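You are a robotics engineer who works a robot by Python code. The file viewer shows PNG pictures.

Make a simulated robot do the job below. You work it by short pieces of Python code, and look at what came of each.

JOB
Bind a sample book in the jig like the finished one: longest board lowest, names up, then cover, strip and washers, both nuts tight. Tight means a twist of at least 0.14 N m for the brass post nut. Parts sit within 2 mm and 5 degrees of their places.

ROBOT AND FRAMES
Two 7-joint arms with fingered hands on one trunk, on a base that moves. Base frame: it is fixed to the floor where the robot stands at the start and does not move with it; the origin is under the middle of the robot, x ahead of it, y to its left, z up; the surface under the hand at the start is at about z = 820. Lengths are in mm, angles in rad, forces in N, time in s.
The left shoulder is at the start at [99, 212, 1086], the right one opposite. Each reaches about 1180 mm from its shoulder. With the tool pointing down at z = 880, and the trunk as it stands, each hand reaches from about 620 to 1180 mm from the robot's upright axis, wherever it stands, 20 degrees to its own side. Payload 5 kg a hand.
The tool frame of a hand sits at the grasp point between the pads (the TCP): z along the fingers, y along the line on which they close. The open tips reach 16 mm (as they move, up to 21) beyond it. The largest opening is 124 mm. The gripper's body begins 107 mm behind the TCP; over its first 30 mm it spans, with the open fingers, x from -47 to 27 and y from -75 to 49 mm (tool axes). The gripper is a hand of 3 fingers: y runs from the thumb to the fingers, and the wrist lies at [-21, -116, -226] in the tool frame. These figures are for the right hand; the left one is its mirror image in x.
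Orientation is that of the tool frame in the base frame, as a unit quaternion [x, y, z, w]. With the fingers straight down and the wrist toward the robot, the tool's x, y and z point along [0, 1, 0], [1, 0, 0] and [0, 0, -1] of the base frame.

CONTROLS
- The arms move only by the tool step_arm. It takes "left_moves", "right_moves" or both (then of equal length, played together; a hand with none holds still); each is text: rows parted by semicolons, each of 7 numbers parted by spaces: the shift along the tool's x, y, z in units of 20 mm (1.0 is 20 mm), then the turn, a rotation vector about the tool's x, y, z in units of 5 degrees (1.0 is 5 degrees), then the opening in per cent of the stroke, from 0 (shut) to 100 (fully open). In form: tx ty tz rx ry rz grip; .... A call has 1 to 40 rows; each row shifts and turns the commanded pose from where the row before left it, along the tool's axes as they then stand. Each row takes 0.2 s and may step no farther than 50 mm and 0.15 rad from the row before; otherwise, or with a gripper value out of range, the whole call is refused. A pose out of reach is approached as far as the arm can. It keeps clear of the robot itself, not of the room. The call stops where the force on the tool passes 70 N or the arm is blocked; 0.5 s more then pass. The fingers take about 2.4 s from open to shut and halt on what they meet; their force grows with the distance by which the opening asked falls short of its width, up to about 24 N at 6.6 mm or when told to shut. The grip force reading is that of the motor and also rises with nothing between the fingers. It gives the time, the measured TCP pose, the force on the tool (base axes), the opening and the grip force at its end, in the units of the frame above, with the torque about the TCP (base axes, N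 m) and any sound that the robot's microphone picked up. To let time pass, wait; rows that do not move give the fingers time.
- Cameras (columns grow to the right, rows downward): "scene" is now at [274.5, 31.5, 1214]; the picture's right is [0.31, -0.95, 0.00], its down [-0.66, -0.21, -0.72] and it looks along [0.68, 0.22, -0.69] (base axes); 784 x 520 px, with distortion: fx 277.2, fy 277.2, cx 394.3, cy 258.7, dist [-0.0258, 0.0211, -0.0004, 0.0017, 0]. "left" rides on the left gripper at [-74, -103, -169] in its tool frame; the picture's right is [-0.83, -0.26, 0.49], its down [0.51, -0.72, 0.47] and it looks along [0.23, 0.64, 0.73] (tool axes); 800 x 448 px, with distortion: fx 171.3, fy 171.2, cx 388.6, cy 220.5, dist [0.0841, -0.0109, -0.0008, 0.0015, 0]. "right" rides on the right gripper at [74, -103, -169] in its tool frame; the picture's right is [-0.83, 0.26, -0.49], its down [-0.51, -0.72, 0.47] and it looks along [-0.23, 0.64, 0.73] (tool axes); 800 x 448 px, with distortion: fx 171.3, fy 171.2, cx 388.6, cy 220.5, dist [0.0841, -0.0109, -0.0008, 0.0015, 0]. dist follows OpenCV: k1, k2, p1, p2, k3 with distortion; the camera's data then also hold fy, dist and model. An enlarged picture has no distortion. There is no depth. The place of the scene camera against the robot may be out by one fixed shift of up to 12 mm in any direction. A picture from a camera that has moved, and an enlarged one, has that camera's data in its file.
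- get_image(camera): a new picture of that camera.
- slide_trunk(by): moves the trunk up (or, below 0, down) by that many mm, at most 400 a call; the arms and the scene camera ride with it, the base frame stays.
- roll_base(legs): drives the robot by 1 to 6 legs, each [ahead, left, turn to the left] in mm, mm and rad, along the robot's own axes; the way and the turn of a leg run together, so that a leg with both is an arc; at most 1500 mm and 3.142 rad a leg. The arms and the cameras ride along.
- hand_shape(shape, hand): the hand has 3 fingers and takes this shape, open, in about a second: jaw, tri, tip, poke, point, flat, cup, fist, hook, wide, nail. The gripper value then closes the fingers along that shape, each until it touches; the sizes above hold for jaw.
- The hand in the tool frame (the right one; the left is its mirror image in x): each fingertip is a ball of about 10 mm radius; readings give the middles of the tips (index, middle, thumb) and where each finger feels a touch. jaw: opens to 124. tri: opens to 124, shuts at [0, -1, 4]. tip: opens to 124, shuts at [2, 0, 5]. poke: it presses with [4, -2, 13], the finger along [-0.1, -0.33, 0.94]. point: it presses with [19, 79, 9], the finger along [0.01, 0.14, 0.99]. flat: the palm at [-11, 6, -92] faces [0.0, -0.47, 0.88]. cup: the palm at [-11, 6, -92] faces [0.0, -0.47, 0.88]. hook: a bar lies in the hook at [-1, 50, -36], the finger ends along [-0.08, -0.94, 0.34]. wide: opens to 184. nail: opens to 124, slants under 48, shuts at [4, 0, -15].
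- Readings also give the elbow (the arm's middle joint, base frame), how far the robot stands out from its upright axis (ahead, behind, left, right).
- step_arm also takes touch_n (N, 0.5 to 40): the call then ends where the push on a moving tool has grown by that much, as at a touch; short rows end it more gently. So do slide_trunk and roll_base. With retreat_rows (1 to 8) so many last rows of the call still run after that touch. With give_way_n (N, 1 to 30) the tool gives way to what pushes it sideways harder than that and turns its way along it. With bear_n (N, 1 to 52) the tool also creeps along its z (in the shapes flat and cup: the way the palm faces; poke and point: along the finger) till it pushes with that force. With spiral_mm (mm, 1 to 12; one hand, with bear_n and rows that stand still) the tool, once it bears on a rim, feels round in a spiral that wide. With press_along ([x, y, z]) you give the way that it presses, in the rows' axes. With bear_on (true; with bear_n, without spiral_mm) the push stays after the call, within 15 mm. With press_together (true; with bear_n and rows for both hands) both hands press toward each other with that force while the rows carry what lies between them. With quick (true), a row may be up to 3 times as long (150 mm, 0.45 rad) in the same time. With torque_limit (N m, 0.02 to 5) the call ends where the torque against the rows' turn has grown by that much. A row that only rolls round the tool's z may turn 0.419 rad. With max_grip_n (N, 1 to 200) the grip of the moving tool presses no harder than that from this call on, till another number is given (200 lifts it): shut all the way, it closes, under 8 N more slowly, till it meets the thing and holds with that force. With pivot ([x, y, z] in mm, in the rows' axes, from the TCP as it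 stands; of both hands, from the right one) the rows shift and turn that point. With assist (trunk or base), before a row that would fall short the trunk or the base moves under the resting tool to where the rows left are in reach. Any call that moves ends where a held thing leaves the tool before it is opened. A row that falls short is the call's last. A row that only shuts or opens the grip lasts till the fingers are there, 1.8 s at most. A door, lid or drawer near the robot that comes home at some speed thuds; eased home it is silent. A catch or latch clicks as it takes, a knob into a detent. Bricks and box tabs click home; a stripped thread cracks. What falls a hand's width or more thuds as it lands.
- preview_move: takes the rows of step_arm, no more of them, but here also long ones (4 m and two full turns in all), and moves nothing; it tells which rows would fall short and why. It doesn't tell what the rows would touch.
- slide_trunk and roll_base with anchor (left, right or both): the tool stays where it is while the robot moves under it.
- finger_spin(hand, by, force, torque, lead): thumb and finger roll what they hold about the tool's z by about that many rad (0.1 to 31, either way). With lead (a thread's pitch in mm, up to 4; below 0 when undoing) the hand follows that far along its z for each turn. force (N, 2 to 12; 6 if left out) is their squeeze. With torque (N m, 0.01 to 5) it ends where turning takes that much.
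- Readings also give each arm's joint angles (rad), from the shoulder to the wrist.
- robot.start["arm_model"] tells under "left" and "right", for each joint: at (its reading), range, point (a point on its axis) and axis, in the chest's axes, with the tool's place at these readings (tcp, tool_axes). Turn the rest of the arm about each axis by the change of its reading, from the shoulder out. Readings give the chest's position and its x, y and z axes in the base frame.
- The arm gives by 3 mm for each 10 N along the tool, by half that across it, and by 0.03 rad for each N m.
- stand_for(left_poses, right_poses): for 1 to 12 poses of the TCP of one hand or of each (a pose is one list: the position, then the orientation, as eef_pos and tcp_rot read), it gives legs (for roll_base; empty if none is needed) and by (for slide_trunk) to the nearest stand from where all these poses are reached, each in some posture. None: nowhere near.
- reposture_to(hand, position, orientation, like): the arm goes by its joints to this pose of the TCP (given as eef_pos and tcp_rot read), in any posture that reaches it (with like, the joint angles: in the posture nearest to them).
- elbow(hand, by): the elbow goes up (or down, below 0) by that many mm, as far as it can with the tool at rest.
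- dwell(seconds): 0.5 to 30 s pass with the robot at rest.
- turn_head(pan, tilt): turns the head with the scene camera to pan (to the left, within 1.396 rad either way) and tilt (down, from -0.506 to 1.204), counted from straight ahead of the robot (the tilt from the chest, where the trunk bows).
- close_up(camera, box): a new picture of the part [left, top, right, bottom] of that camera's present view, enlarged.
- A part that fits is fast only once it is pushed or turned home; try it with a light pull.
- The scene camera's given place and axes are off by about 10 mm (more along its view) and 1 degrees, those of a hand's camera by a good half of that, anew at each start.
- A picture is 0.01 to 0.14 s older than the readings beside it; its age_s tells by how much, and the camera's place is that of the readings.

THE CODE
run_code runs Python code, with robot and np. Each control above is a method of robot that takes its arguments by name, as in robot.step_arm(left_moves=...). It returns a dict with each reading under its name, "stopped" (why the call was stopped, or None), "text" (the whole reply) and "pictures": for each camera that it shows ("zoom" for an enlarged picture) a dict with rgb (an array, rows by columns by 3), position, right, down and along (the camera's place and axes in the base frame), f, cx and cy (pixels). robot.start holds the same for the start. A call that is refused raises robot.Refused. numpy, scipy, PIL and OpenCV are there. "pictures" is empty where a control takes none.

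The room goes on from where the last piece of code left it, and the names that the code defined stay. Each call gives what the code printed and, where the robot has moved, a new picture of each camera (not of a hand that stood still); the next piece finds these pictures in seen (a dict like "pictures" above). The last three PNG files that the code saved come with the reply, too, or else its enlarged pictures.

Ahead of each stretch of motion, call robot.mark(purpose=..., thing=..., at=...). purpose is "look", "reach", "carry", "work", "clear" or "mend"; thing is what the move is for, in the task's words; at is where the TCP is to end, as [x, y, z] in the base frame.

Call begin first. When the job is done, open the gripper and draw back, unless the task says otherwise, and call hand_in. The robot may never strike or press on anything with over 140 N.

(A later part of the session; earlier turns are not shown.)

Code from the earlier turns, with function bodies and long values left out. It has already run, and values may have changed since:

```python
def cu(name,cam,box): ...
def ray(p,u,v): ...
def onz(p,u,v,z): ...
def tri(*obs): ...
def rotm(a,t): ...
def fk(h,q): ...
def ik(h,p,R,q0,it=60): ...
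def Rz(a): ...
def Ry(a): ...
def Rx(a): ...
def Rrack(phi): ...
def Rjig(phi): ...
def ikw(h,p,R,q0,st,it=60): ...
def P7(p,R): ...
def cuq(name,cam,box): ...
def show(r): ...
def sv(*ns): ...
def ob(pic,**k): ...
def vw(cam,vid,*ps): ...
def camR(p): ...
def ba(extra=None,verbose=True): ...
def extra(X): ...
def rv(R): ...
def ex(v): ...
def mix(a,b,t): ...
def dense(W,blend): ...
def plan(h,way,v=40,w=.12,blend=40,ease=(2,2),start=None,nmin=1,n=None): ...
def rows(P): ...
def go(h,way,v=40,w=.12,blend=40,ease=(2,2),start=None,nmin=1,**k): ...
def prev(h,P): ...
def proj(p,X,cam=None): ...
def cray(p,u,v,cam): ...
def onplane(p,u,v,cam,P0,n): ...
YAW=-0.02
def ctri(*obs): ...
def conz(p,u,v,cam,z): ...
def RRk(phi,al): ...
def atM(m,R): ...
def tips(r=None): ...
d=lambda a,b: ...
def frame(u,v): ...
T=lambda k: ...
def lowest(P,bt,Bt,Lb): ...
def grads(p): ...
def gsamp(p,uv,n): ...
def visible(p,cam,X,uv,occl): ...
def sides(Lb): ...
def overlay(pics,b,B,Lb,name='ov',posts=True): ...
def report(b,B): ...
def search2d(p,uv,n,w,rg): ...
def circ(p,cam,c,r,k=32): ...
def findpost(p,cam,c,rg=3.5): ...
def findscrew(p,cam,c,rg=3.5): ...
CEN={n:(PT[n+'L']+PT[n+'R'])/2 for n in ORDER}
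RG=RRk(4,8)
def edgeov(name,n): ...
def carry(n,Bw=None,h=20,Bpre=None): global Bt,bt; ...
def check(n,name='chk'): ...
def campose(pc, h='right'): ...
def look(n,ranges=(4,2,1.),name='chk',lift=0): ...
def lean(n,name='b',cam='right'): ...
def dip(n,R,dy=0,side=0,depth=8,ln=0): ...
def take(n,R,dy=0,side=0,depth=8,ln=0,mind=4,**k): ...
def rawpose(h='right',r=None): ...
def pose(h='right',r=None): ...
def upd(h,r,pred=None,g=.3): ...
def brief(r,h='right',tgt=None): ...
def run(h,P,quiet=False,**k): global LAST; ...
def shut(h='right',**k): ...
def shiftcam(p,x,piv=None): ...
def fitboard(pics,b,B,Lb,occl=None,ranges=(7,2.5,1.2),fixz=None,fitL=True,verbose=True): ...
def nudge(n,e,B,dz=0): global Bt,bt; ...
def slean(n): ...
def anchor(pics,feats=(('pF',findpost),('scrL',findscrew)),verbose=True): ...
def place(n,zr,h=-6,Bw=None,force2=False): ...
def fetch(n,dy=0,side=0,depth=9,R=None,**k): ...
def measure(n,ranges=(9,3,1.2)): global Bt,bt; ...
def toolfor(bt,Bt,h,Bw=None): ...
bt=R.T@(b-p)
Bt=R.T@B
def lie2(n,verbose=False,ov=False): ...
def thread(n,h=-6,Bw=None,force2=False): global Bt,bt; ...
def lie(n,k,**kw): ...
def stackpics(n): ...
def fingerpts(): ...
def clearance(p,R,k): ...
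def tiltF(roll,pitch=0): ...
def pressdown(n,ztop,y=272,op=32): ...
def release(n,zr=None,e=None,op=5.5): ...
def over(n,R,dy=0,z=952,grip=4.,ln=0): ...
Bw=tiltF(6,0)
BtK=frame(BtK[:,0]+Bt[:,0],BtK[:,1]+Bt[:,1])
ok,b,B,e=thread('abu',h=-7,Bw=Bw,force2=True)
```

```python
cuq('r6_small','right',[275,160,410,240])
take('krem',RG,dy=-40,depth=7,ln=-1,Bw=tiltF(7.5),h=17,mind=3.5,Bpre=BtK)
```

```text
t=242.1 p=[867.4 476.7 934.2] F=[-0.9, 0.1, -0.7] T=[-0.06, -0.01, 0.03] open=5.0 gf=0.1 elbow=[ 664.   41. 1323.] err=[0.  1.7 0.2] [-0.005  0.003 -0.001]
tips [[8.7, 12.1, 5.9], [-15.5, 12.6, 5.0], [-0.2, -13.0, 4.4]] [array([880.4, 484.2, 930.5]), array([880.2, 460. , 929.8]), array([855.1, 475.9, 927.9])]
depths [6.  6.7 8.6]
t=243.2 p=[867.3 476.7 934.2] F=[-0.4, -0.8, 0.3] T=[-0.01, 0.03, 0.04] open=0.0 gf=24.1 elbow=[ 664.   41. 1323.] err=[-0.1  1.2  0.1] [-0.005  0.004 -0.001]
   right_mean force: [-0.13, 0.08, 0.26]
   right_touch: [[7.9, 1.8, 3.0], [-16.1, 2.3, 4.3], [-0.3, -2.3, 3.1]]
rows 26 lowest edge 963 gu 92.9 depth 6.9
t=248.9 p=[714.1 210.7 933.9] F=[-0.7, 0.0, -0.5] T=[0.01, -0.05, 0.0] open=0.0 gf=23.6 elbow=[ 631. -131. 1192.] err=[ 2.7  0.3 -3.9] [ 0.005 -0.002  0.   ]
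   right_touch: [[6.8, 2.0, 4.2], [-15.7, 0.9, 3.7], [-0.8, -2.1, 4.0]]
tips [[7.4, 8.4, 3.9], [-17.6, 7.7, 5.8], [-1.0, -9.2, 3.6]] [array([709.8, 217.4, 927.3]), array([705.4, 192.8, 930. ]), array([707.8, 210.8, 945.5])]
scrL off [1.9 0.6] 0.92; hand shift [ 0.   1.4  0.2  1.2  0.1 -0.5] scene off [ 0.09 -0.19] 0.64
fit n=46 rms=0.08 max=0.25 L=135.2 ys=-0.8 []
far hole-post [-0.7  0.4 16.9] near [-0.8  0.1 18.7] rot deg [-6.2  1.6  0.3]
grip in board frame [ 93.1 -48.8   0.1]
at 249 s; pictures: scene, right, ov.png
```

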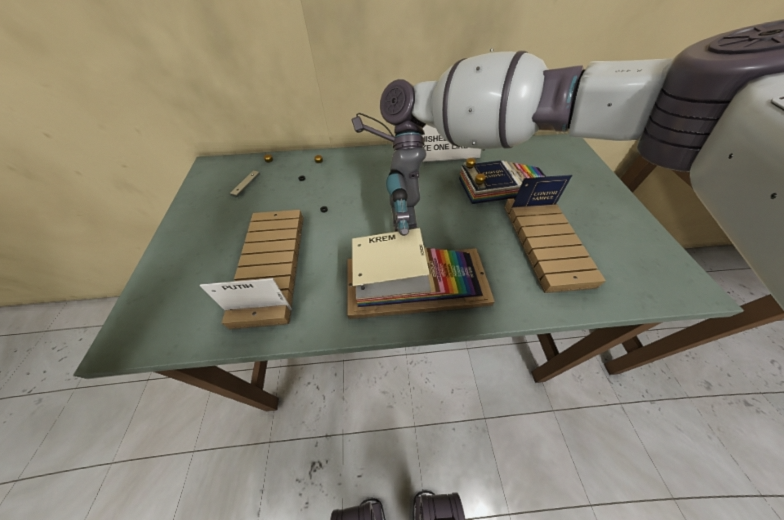

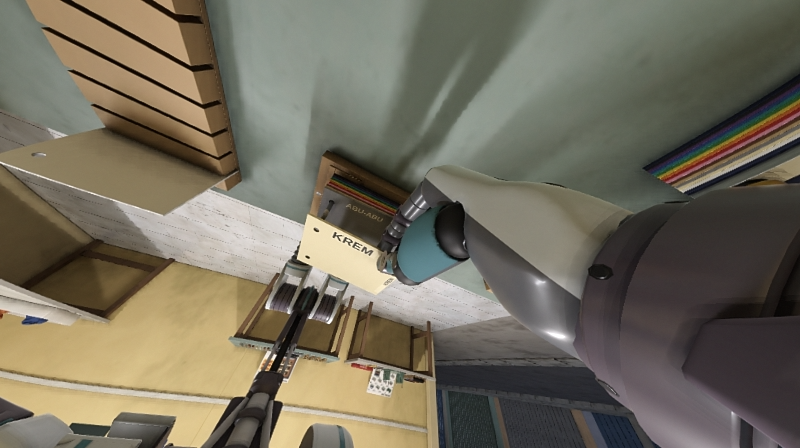

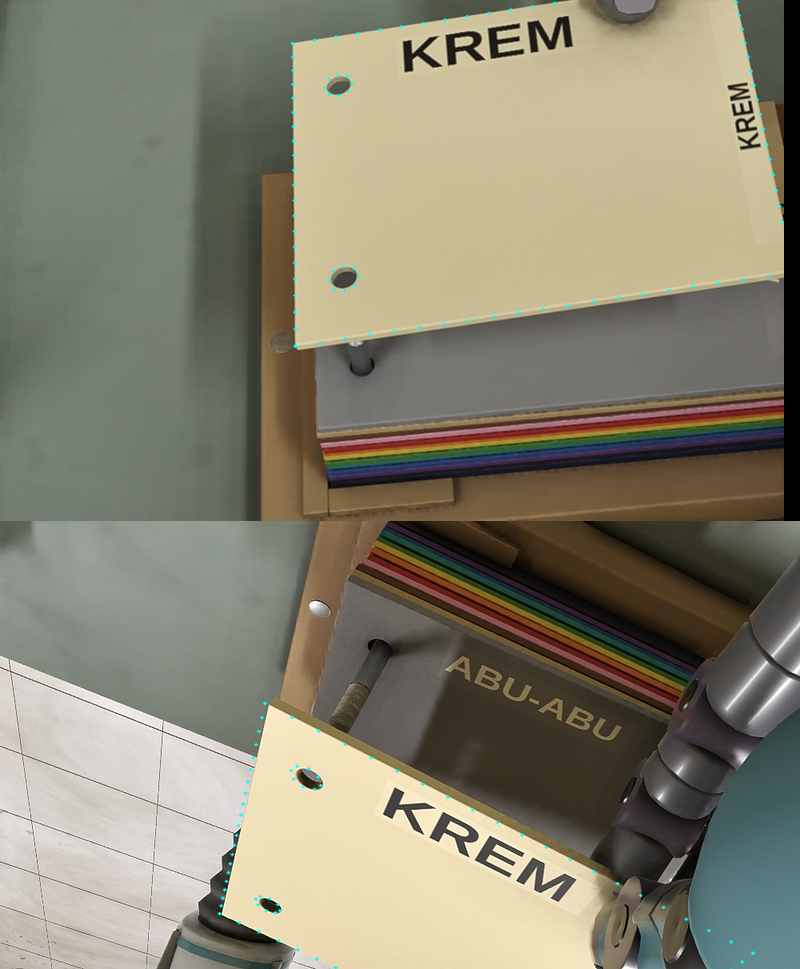

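```python
Bw=tiltF(7,0);print('clearance',clearance(*toolfor(bt,Bt,-7,Bw),12))
ok,b,B,e=thread('krem',h=-7,Bw=Bw,force2=True)
if ok and e[:,2].max()<-3: release('krem')
```

```text
clearance 4.672179736105136
t=249.8 p=[713.4 207.6 929.8] F=[-0.6, 0.2, 0.0] T=[0.0, -0.03, 0.02] open=0.0 gf=23.8 elbow=[ 634. -133. 1195.] err=[ 0.4 -2.7  0.3] [ 0.001 -0.004 -0.001]
   right_touch: [[7.2, 2.5, 4.4], [-16.4, 1.2, 3.9], [-1.4, -2.1, 3.7]]
scrL off [ 1.6 -1.2] 0.9; hand shift [-0.7  0.6  1.   1.5  1.   0.4] scene off [-0.07 -0.19] 0.55
fit n=46 rms=0.13 max=0.39 L=135.1 ys=-0.8 []
far hole-post [-0.2 -0.3  9.1] near [-0.3 -0.5  8.9] rot deg [-6.9  0.   0.2]
t=251.2 p=[712.9 209.8 914.6] F=[0.9, -0.5, -0.3] T=[0.01, -0.02, 0.0] open=0.0 gf=24.4 elbow=[ 633. -131. 1186.] err=[-0.8 -0.1  1. ] [ 0.001 -0.004  0.004]
   right_touch: [[6.8, 1.8, 3.4], [-16.2, 1.3, 4.3], [-1.0, -1.7, 3.8]]
scrL off [0.5 0.7] 0.9; hand shift [ 0.3  0.5 -0.2  0.1 -0.3 -0.6] scene off [ 0.09 -0.03] 0.53
fit n=30 rms=0.09 max=0.22 L=135.3 ys=-0.9 []
far hole-post [ 0.5  0.8 -5.8] near [ 0.4  0.6 -6.3] rot deg [-6.7 -0.2  0.2]
threaded
clearance 5.8 rise -1.1
t=253.1 p=[749.2 208.6 926.6] F=[-0.1, 0.1, 1.1] T=[-0.01, 0.0, 0.04] open=5.2 gf=0.0 elbow=[ 642. -113. 1191.] err=[ 1.7 -1.3  0.7] [ 0.001 -0.003  0.002]
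at 253 s; pictures: scene, right, pre.png, chk.png, stack.png
```

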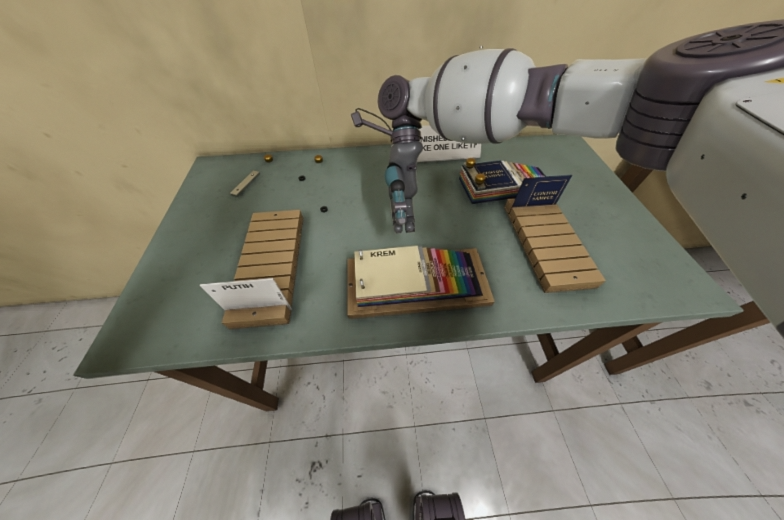

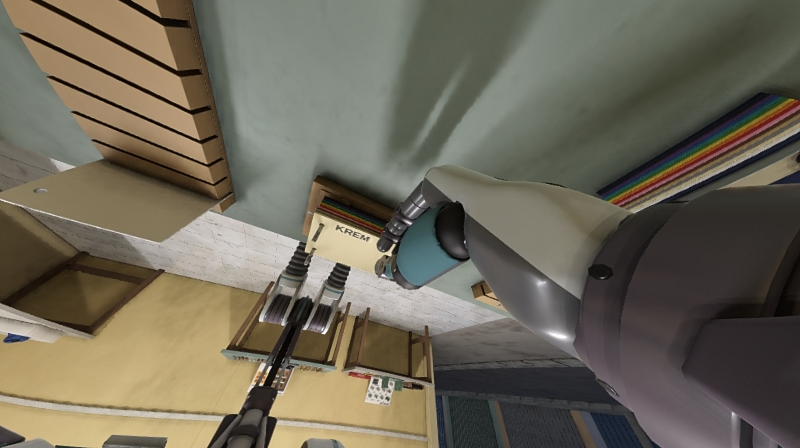

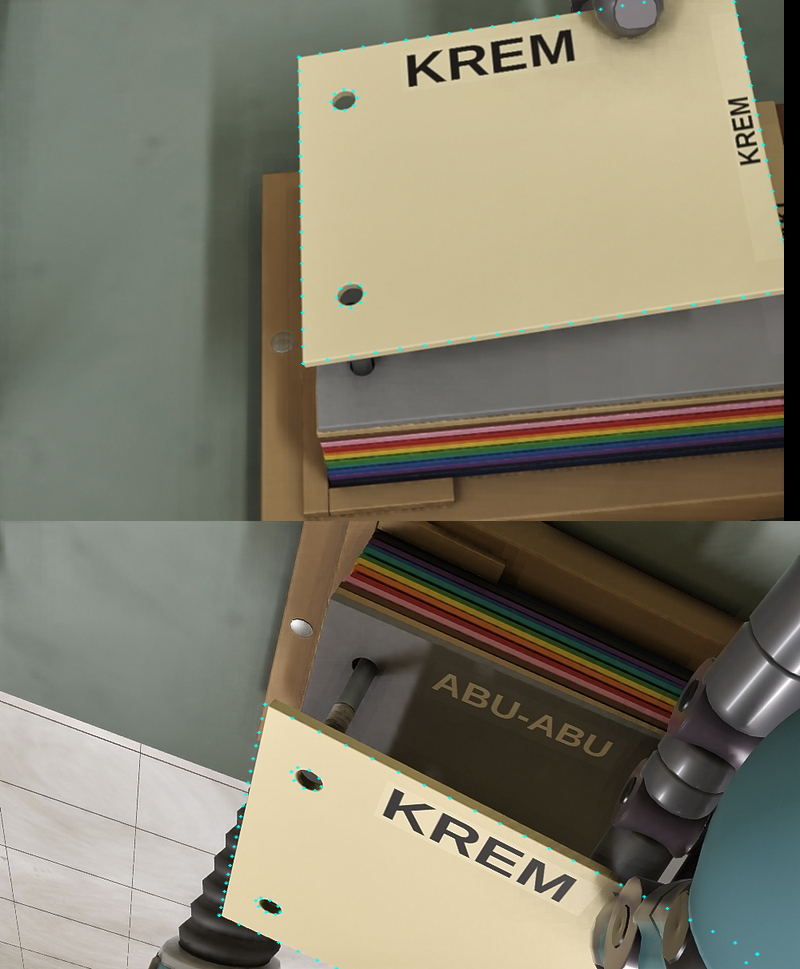

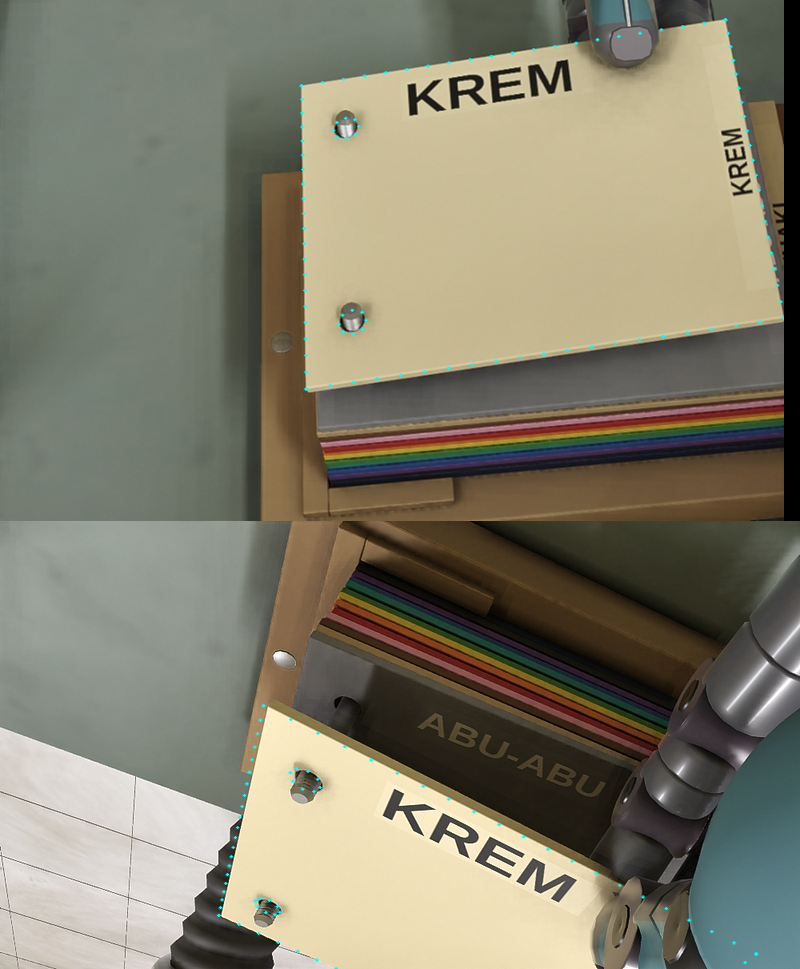

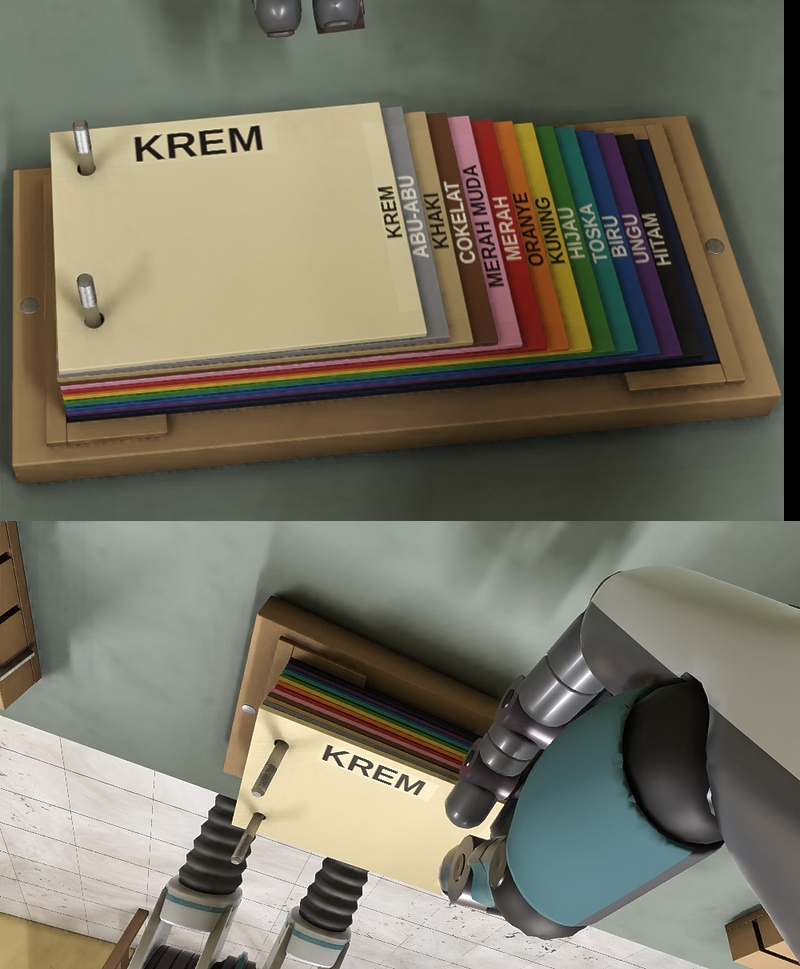

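```python
lie2('krem')
BtK=frame(BtK[:,0]+Bt[:,0],BtK[:,1]+Bt[:,1])
def fetch(n,dy=0,side=0,depth=9,R=None,**k):
    R=RG if R is None else R
    ls=slean(n);r=over(n,R,dy=dy,ln=ls)
    if not r: return False
    lh=lean(n)
    if abs(lh-ls)>5.5: print('cameras disagree');return False
    return take(n,R,dy=dy,side=side,depth=depth,ln=(lh+ls)/2,**k)
fetch('putih',dy=-39,depth=7,Bw=tiltF(9),h=17,mind=3.5,Bpre=BtK)
```

```text
krem z 881.7 holes off [1.  0.4] rot [-0.47  0.27  0.55] centre off [1.6 0.4]
lean putih -0.25 1.5
t=256.8 p=[629.6 480.4 954.3] F=[-0.5, 0.5, -0.8] T=[0.01, -0.01, 0.0] open=4.6 gf=0.0 elbow=[ 654.  101. 1373.] err=[-1.  -0.  -2.2] [-0.002 -0.006 -0.002]
lean putih -4.25 1.47
t=258.3 p=[630.7 480.7 933.2] F=[1.3, -0.2, -0.3] T=[0.01, 0.02, -0.01] open=4.6 gf=0.0 elbow=[ 659.  107. 1356.] err=[ 0.6  0.3 -0.8] [-0.     0.004 -0.003]
tips [[7.9, 12.7, 4.9], [-15.8, 12.2, 4.7], [-0.4, -13.4, 3.9]] [array([643.7, 488.3, 931.2]), array([642.7, 464.7, 929.7]), array([617.6, 480.8, 928. ])]
depths [5.3 6.8 8.4]
t=259.4 p=[630.5 480.9 933.4] F=[-1.1, -0.3, 0.3] T=[-0.01, 0.04, 0.01] open=0.0 gf=24.3 elbow=[ 659.  107. 1356.] err=[ 0.2  0.4 -0.4] [-0.     0.003 -0.002]
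   right_mean force: [-0.16, 0.05, 0.42]
   right_touch: [[7.0, 2.1, 3.0], [-15.4, 1.6, 2.9], [0.6, -2.2, 3.6]]
rows 26 lowest edge 964 gu 88.0 depth 7.3
t=265.0 p=[710.7 216.  939.4] F=[0.2, 0.1, -0.7] T=[-0.02, -0.02, 0.02] open=0.0 gf=23.8 elbow=[ 632. -127. 1189.] err=[-0.4  0.4 -0. ] [0.005 0.002 0.005]
   right_touch: [[8.3, 1.7, 4.2], [-16.3, 0.5, 3.8], [0.6, -1.0, 3.6]]
tips [[8.2, 7.5, 4.6], [-16.2, 8.7, 4.6], [0.2, -9.3, 3.3]] [array([708. , 223.2, 930.5]), array([705.6, 198.9, 932.4]), array([706.8, 217.4, 948.2])]
scrL off [1.3 0.2] 0.91; hand shift [-0.1  0.9  0.2  1.   0.2 -0.3] scene off [ 0.09 -0.03] 0.68
fit n=46 rms=0.10 max=0.21 L=125.9 ys=-0.6 []
far hole-post [-0.6  2.  17.8] near [-0.7  1.1 19. ] rot deg [-8.5  1.2  0.8]
grip in board frame [ 89.8 -46.6   1.7]
at 265 s; pictures: scene, right, ln.png, ov.png
```

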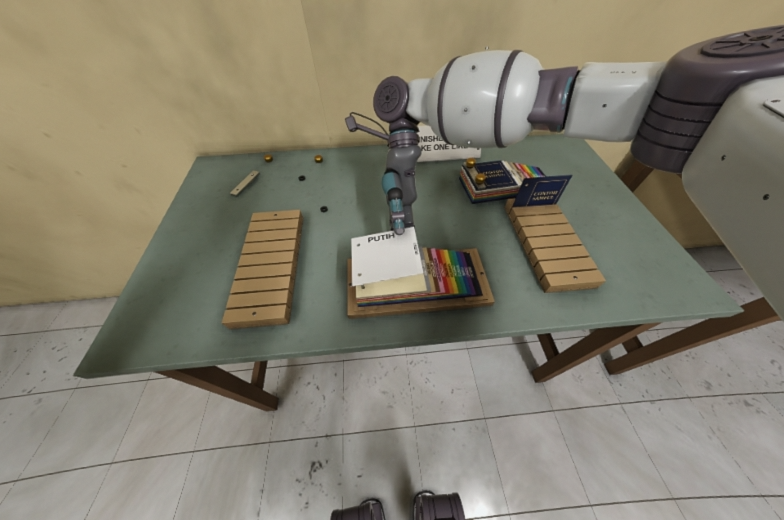

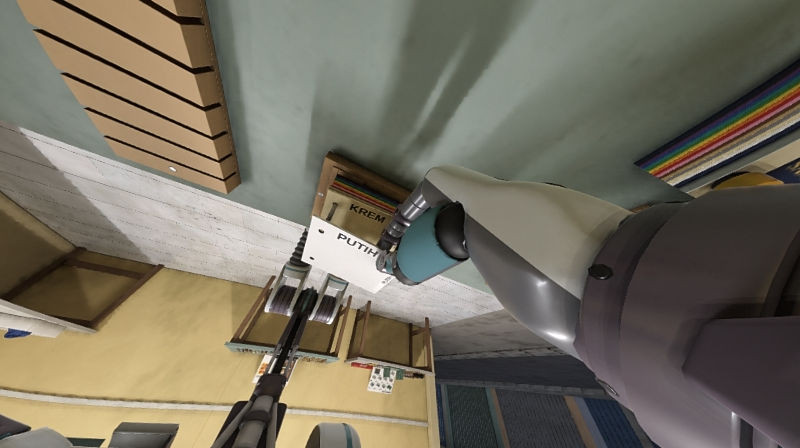

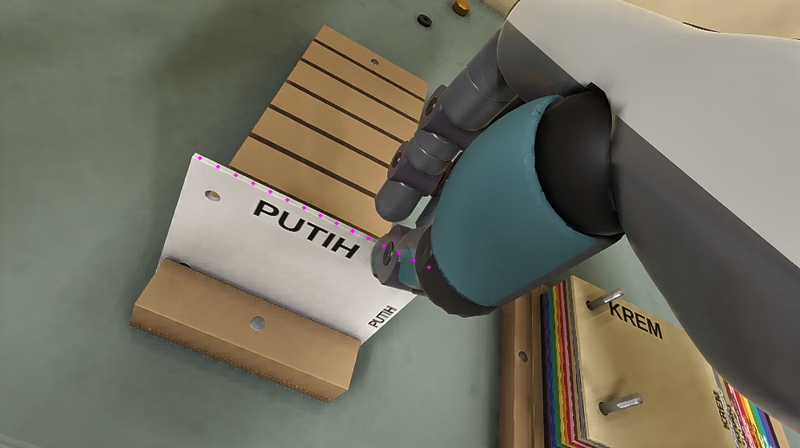

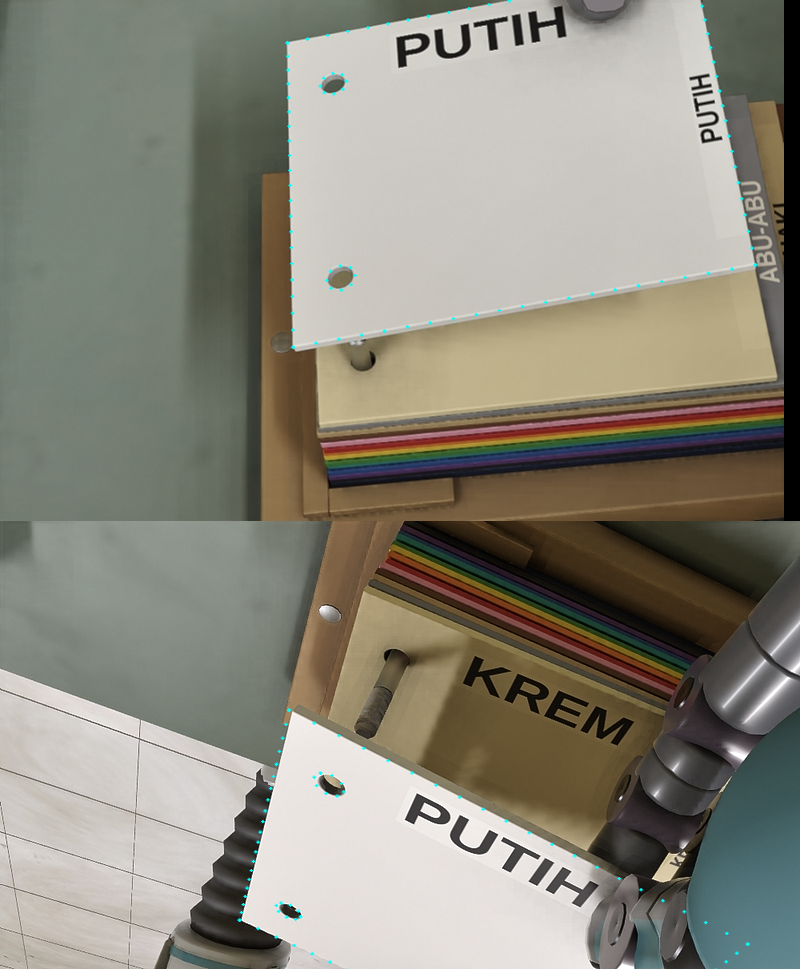

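```python
for ro in(9,10,11): print(ro,clearance(*toolfor(bt,Bt,-6,tiltF(ro,.5)),13))
Bw=tiltF(10.5,.5)
ok,b,B,e=thread('putih',h=-6,Bw=Bw,force2=True)
if ok and e[:,2].max()<-2.5: release('putih')
```

```text
9 2.329526312436201
10 3.581876103994773
11 4.84011093679112
t=266.1 p=[712.3 214.4 932. ] F=[0.9, -0.4, -0.9] T=[-0.01, 0.01, 0.01] open=0.0 gf=24.0 elbow=[ 634. -129. 1190.] err=[ 1.4  0.1 -1.4] [ 0.003  0.003 -0.004]
   right_touch: [[8.1, 1.9, 4.0], [-16.6, 1.2, 3.9], [-0.1, -1.1, 3.8]]
scrL off [-0.1  1.4] 0.89; hand shift [ 0.7  0.3 -0.7 -0.4 -0.9 -0.8] scene off [-0.08 -0.03] 0.55
fit n=46 rms=0.13 max=0.33 L=125.8 ys=-0.6 []
far hole-post [ 1.4 -0.7  8.1] near [ 1.3 -0.6  7.6] rot deg [-10.5  -0.2  -0.1]
t=267.7 p=[710.4 213.7 919.4] F=[-0.2, 0.5, -0.5] T=[0.02, 0.0, -0.02] open=0.0 gf=24.0 elbow=[ 633. -124. 1188.] err=[-0.5 -1.7  0.3] [0.003 0.001 0.002]
   right_touch: [[8.3, 2.2, 3.8], [-16.0, 1.2, 3.7], [-0.1, -1.2, 4.4]]
scrL off [1.5 0.3] 0.87; hand shift [-0.   1.1  0.2  0.9  0.1 -0.4] scene off [-0.07 -0.02] 0.54
fit n=30 rms=0.06 max=0.19 L=125.7 ys=-0.5 []
far hole-post [ 0. -0. -4.] near [-0.1 -0.1 -4.9] rot deg [-10.3  -0.4   0. ]
threaded
clearance 4.1 rise 0.6
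t=270.2 p=[744.7 214.3 931.3] F=[0.2, -0.7, 0.3] T=[0.01, 0.02, -0.05] open=7.5 gf=0.0 elbow=[ 645. -105. 1187.] err=[-0.  -0.6  0.1] [ 0.001 -0.     0.003]
at 270 s; pictures: scene, right, pre.png, chk.png, stack.png
```

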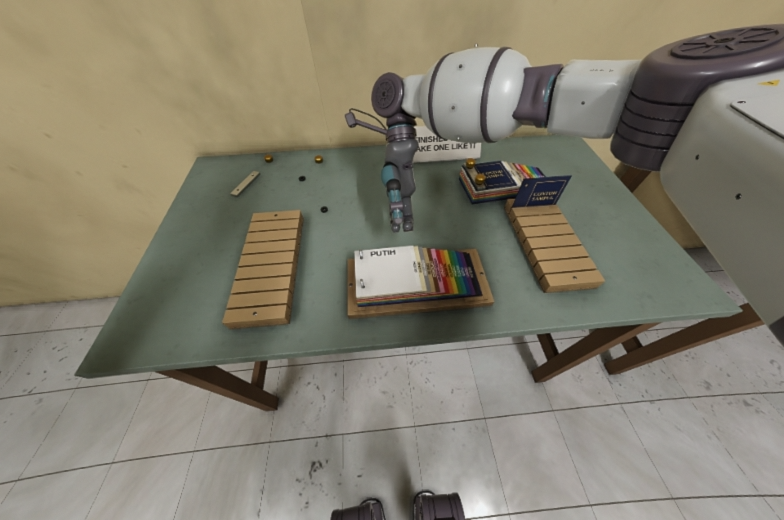

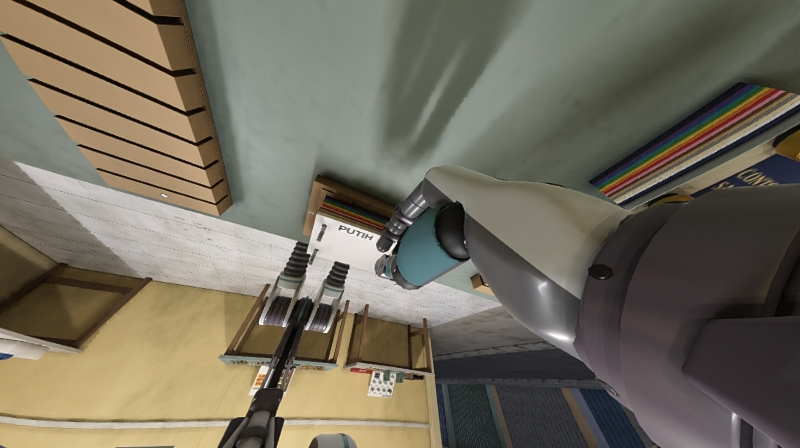

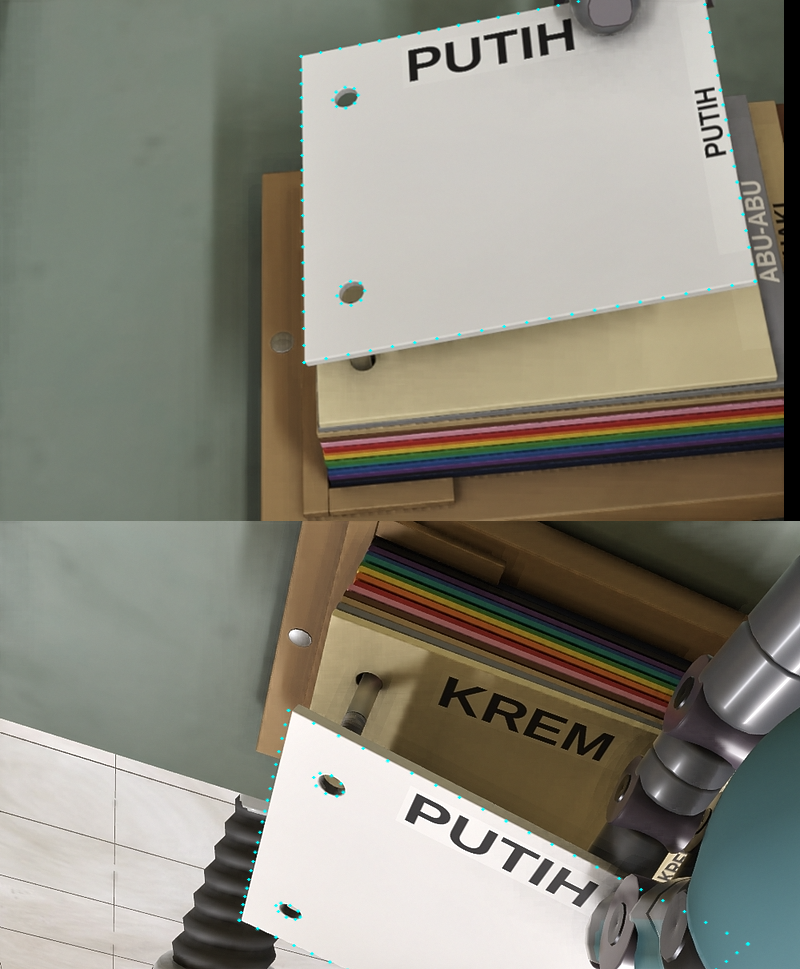

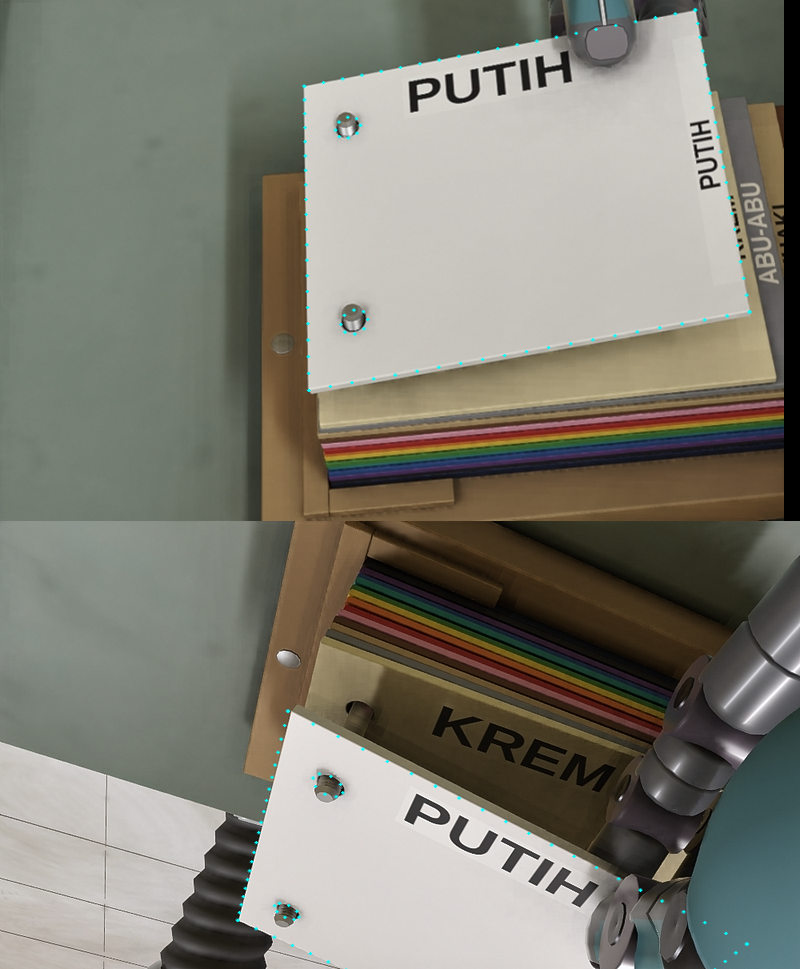

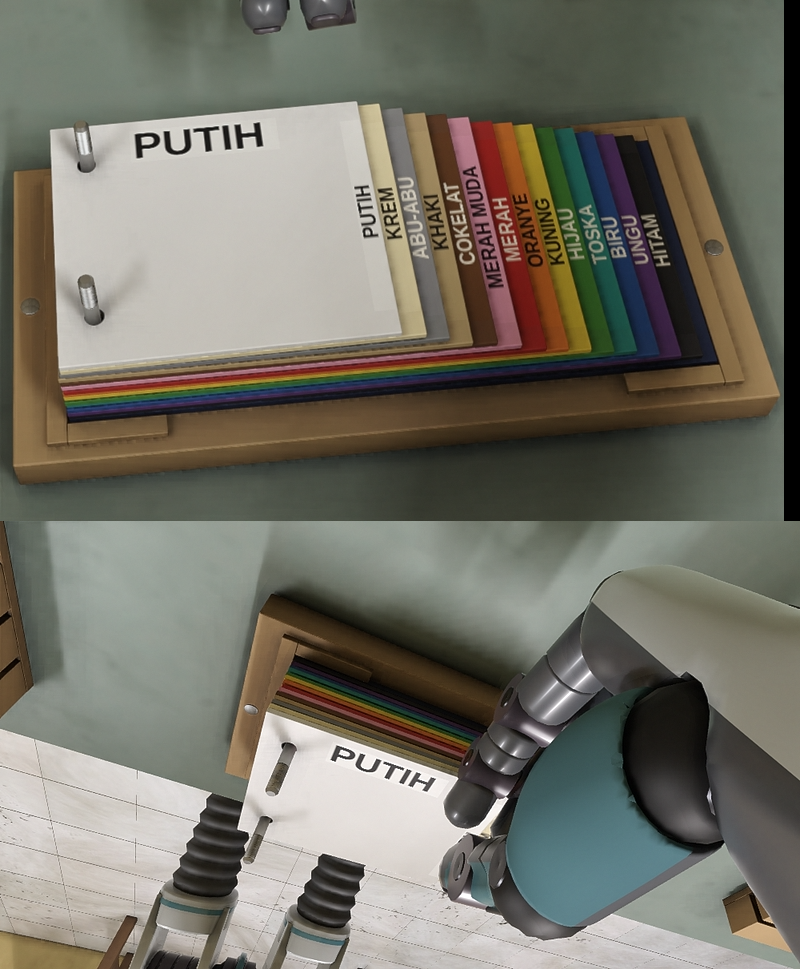

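```python
lie2('putih')
BtK=frame(BtK[:,0]+Bt[:,0],BtK[:,1]+Bt[:,1])
fetch('cover',dy=-38,depth=6.5,Bw=tiltF(12,1.5),h=18,mind=3,Bpre=BtK)
```

```text
putih z 885.2 holes off [0.7 0.2] rot [-0.49  0.74  0.41] centre off [1.1 0.2]
lean cover 2.25 1.54
t=274.2 p=[ 840.3 -177.1  960. ] F=[0.1, 0.1, 0.2] T=[0.01, -0.02, 0.01] open=5.9 gf=0.1 elbow=[ 299. -401. 1228.] err=[-0.4  2.2  3.5] [-0.005 -0.005 -0.001]
lean cover -1.75 1.53
t=275.9 p=[ 839.1 -180.1  935.4] F=[0.3, 0.1, 0.6] T=[-0.03, -0.01, 0.02] open=5.9 gf=0.0 elbow=[ 300. -400. 1224.] err=[ 0.6 -0.8  0.9] [-0.002 -0.005 -0.001]
tips [[7.7, 12.2, 4.7], [-15.8, 11.6, 4.1], [0.0, -13.5, 3.0]] [array([ 851.6, -171.9,  932.4]), array([ 850.4, -195.4,  931.3]), array([ 825.7, -179. ,  929.9])]
depths [4.1 5.2 6.6]
t=277.0 p=[ 838.8 -180.   935.6] F=[-0.5, 0.1, 0.2] T=[-0.01, 0.06, 0.01] open=0.4 gf=24.3 elbow=[ 300. -400. 1224.] err=[ 0.1 -0.4  0.8] [-0.004 -0.004 -0.001]
   right_mean force: [-0.14, -0.2, 0.33]
   right_touch: [[7.9, 2.4, 3.3], [-15.1, 2.4, 3.4], [0.2, -0.7, 5.4]]
rows 26 lowest edge 963 gu 82.8 depth 6.0
t=282.6 p=[712.4 220.6 944.2] F=[0.1, -0.2, -1.0] T=[-0.02, 0.0, 0.01] open=0.0 gf=24.3 elbow=[ 641. -115. 1225.] err=[-0.2 -1.1 -1. ] [-0.004 -0.003 -0.001]
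   right_touch: [[8.3, 2.4, 4.5], [-15.4, 2.0, 3.9], [-0.7, -0.5, 4.0]]
tips [[9.4, 8.6, 3.6], [-15.1, 9.6, 4.4], [0.0, -10.0, 3.2]] [array([711.1, 229.2, 934.3]), array([707.9, 205.1, 937.6]), array([708.1, 223.5, 954.1])]
scrL off [1.1 0.4] 0.89; hand shift [ 0.1  0.9  0.1  0.8 -0.  -0.4] scene off [-0.07 -0.02] 0.58
fit n=46 rms=0.13 max=0.38 L=116.4 ys=-0.7 []
far hole-post [ 0.4 -1.1 21.3] near [ 0.3  0.1 19.5] rot deg [-10.3  -1.2  -1. ]
grip in board frame [ 81.  -50.    1.5]
at 283 s; pictures: scene, right, ln.png, ov.png
```

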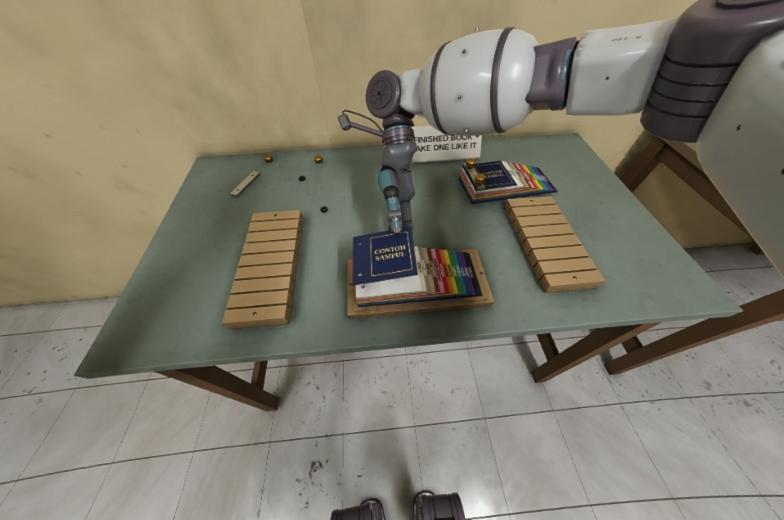

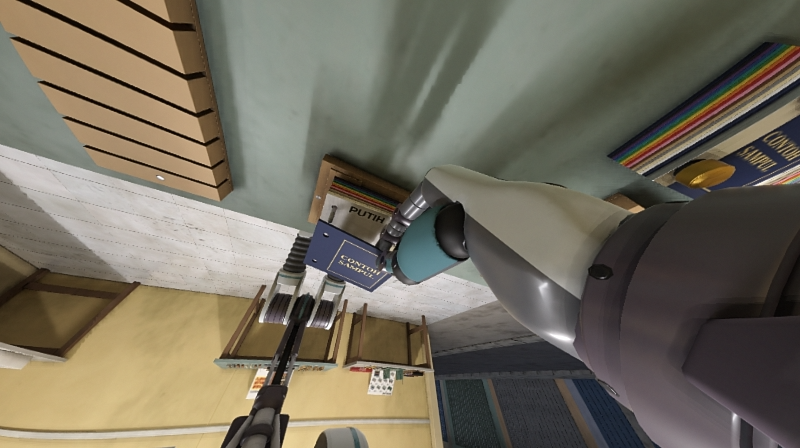

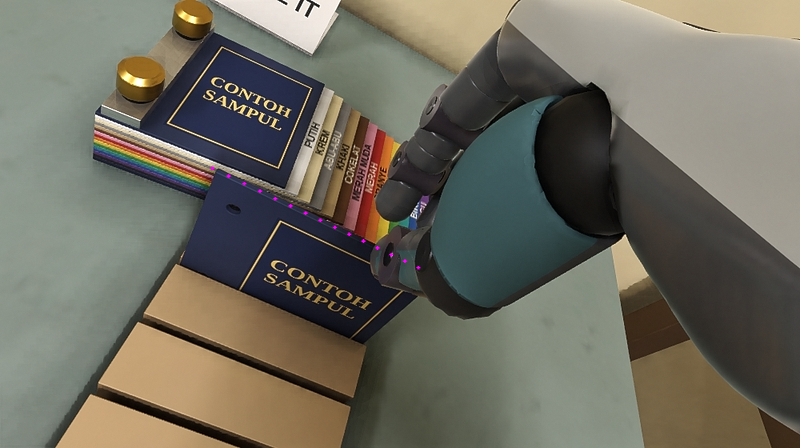

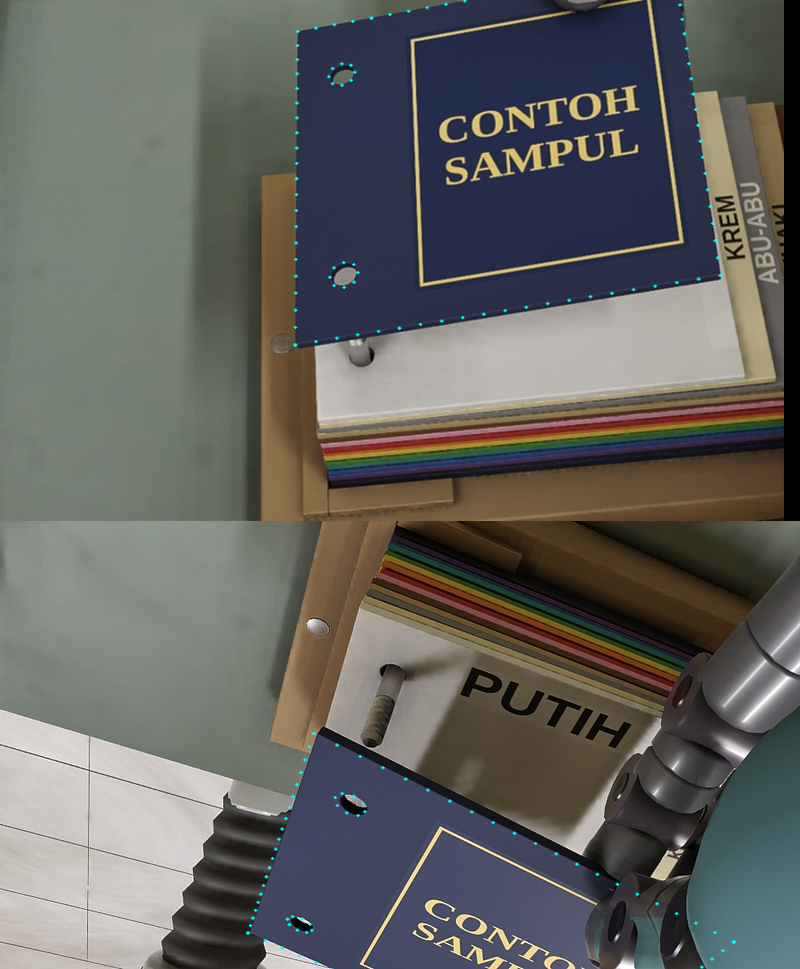

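```python
for ro in(10,11,12): print(ro,clearance(*toolfor(bt,Bt,-5.5,tiltF(ro,1)),14))
Bw=tiltF(11.5,1)
ok,b,B,e=thread('cover',h=-5.5,Bw=Bw,force2=True)
if ok and e[:,2].max()<-2: release('cover')
```

```text
10 4.646918838729903
11 5.74375618365525
12 6.84505851598567
t=283.9 p=[714.  222.8 934.6] F=[-0.4, -0.1, -0.7] T=[-0.04, 0.01, 0.02] open=0.0 gf=23.9 elbow=[ 644. -105. 1221.] err=[-0.4 -0.7  0.9] [-0.001  0.002  0.   ]
   right_touch: [[9.1, 2.1, 4.0], [-13.8, 2.3, 4.3], [-0.5, -1.3, 4.1]]
scrL off [ 0.8 -0.1] 0.86; hand shift [-0.2  0.5  0.2  0.6  0.2 -0.1] scene off [-0.07 -0.02] 0.55
fit n=46 rms=0.12 max=0.38 L=116.4 ys=-0.4 []
far hole-post [0.3 0.3 9.7] near [0.2 0.2 8.6] rot deg [-11.5  -0.6   0. ]
t=285.5 p=[715.2 223.8 919. ] F=[1.1, -0.3, -0.1] T=[0.01, -0.01, -0.03] open=0.0 gf=24.2 elbow=[ 648. -100. 1216.] err=[ 0.4  0.4 -0.3] [ 0.     0.002 -0.007]
   right_touch: [[9.5, 1.2, 3.8], [-15.4, 2.1, 3.7], [-0.2, -1.1, 3.8]]
scrL off [ 1.5 -1.7] 0.84; hand shift [-0.9  0.6  1.3  1.4  1.1  0.5] scene off [ 0.1  -0.02] 0.54
fit n=30 rms=0.07 max=0.16 L=116.4 ys=-0.8 []
far hole-post [ 1.4  0.9 -5.5] near [ 1.3  0.6 -6.6] rot deg [-11.4  -0.6   0.2]
threaded
clearance 7.2 rise -1.5
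t=287.3 p=[748.5 223.5 931.1] F=[0.7, 0.2, -0.3] T=[-0.03, -0.01, 0.01] open=8.5 gf=0.1 elbow=[ 653.  -77. 1214.] err=[-0.4 -0.  -0.1] [-0.003 -0.001  0.006]
at 287 s; pictures: scene, right, pre.png, chk.png, stack.png
```

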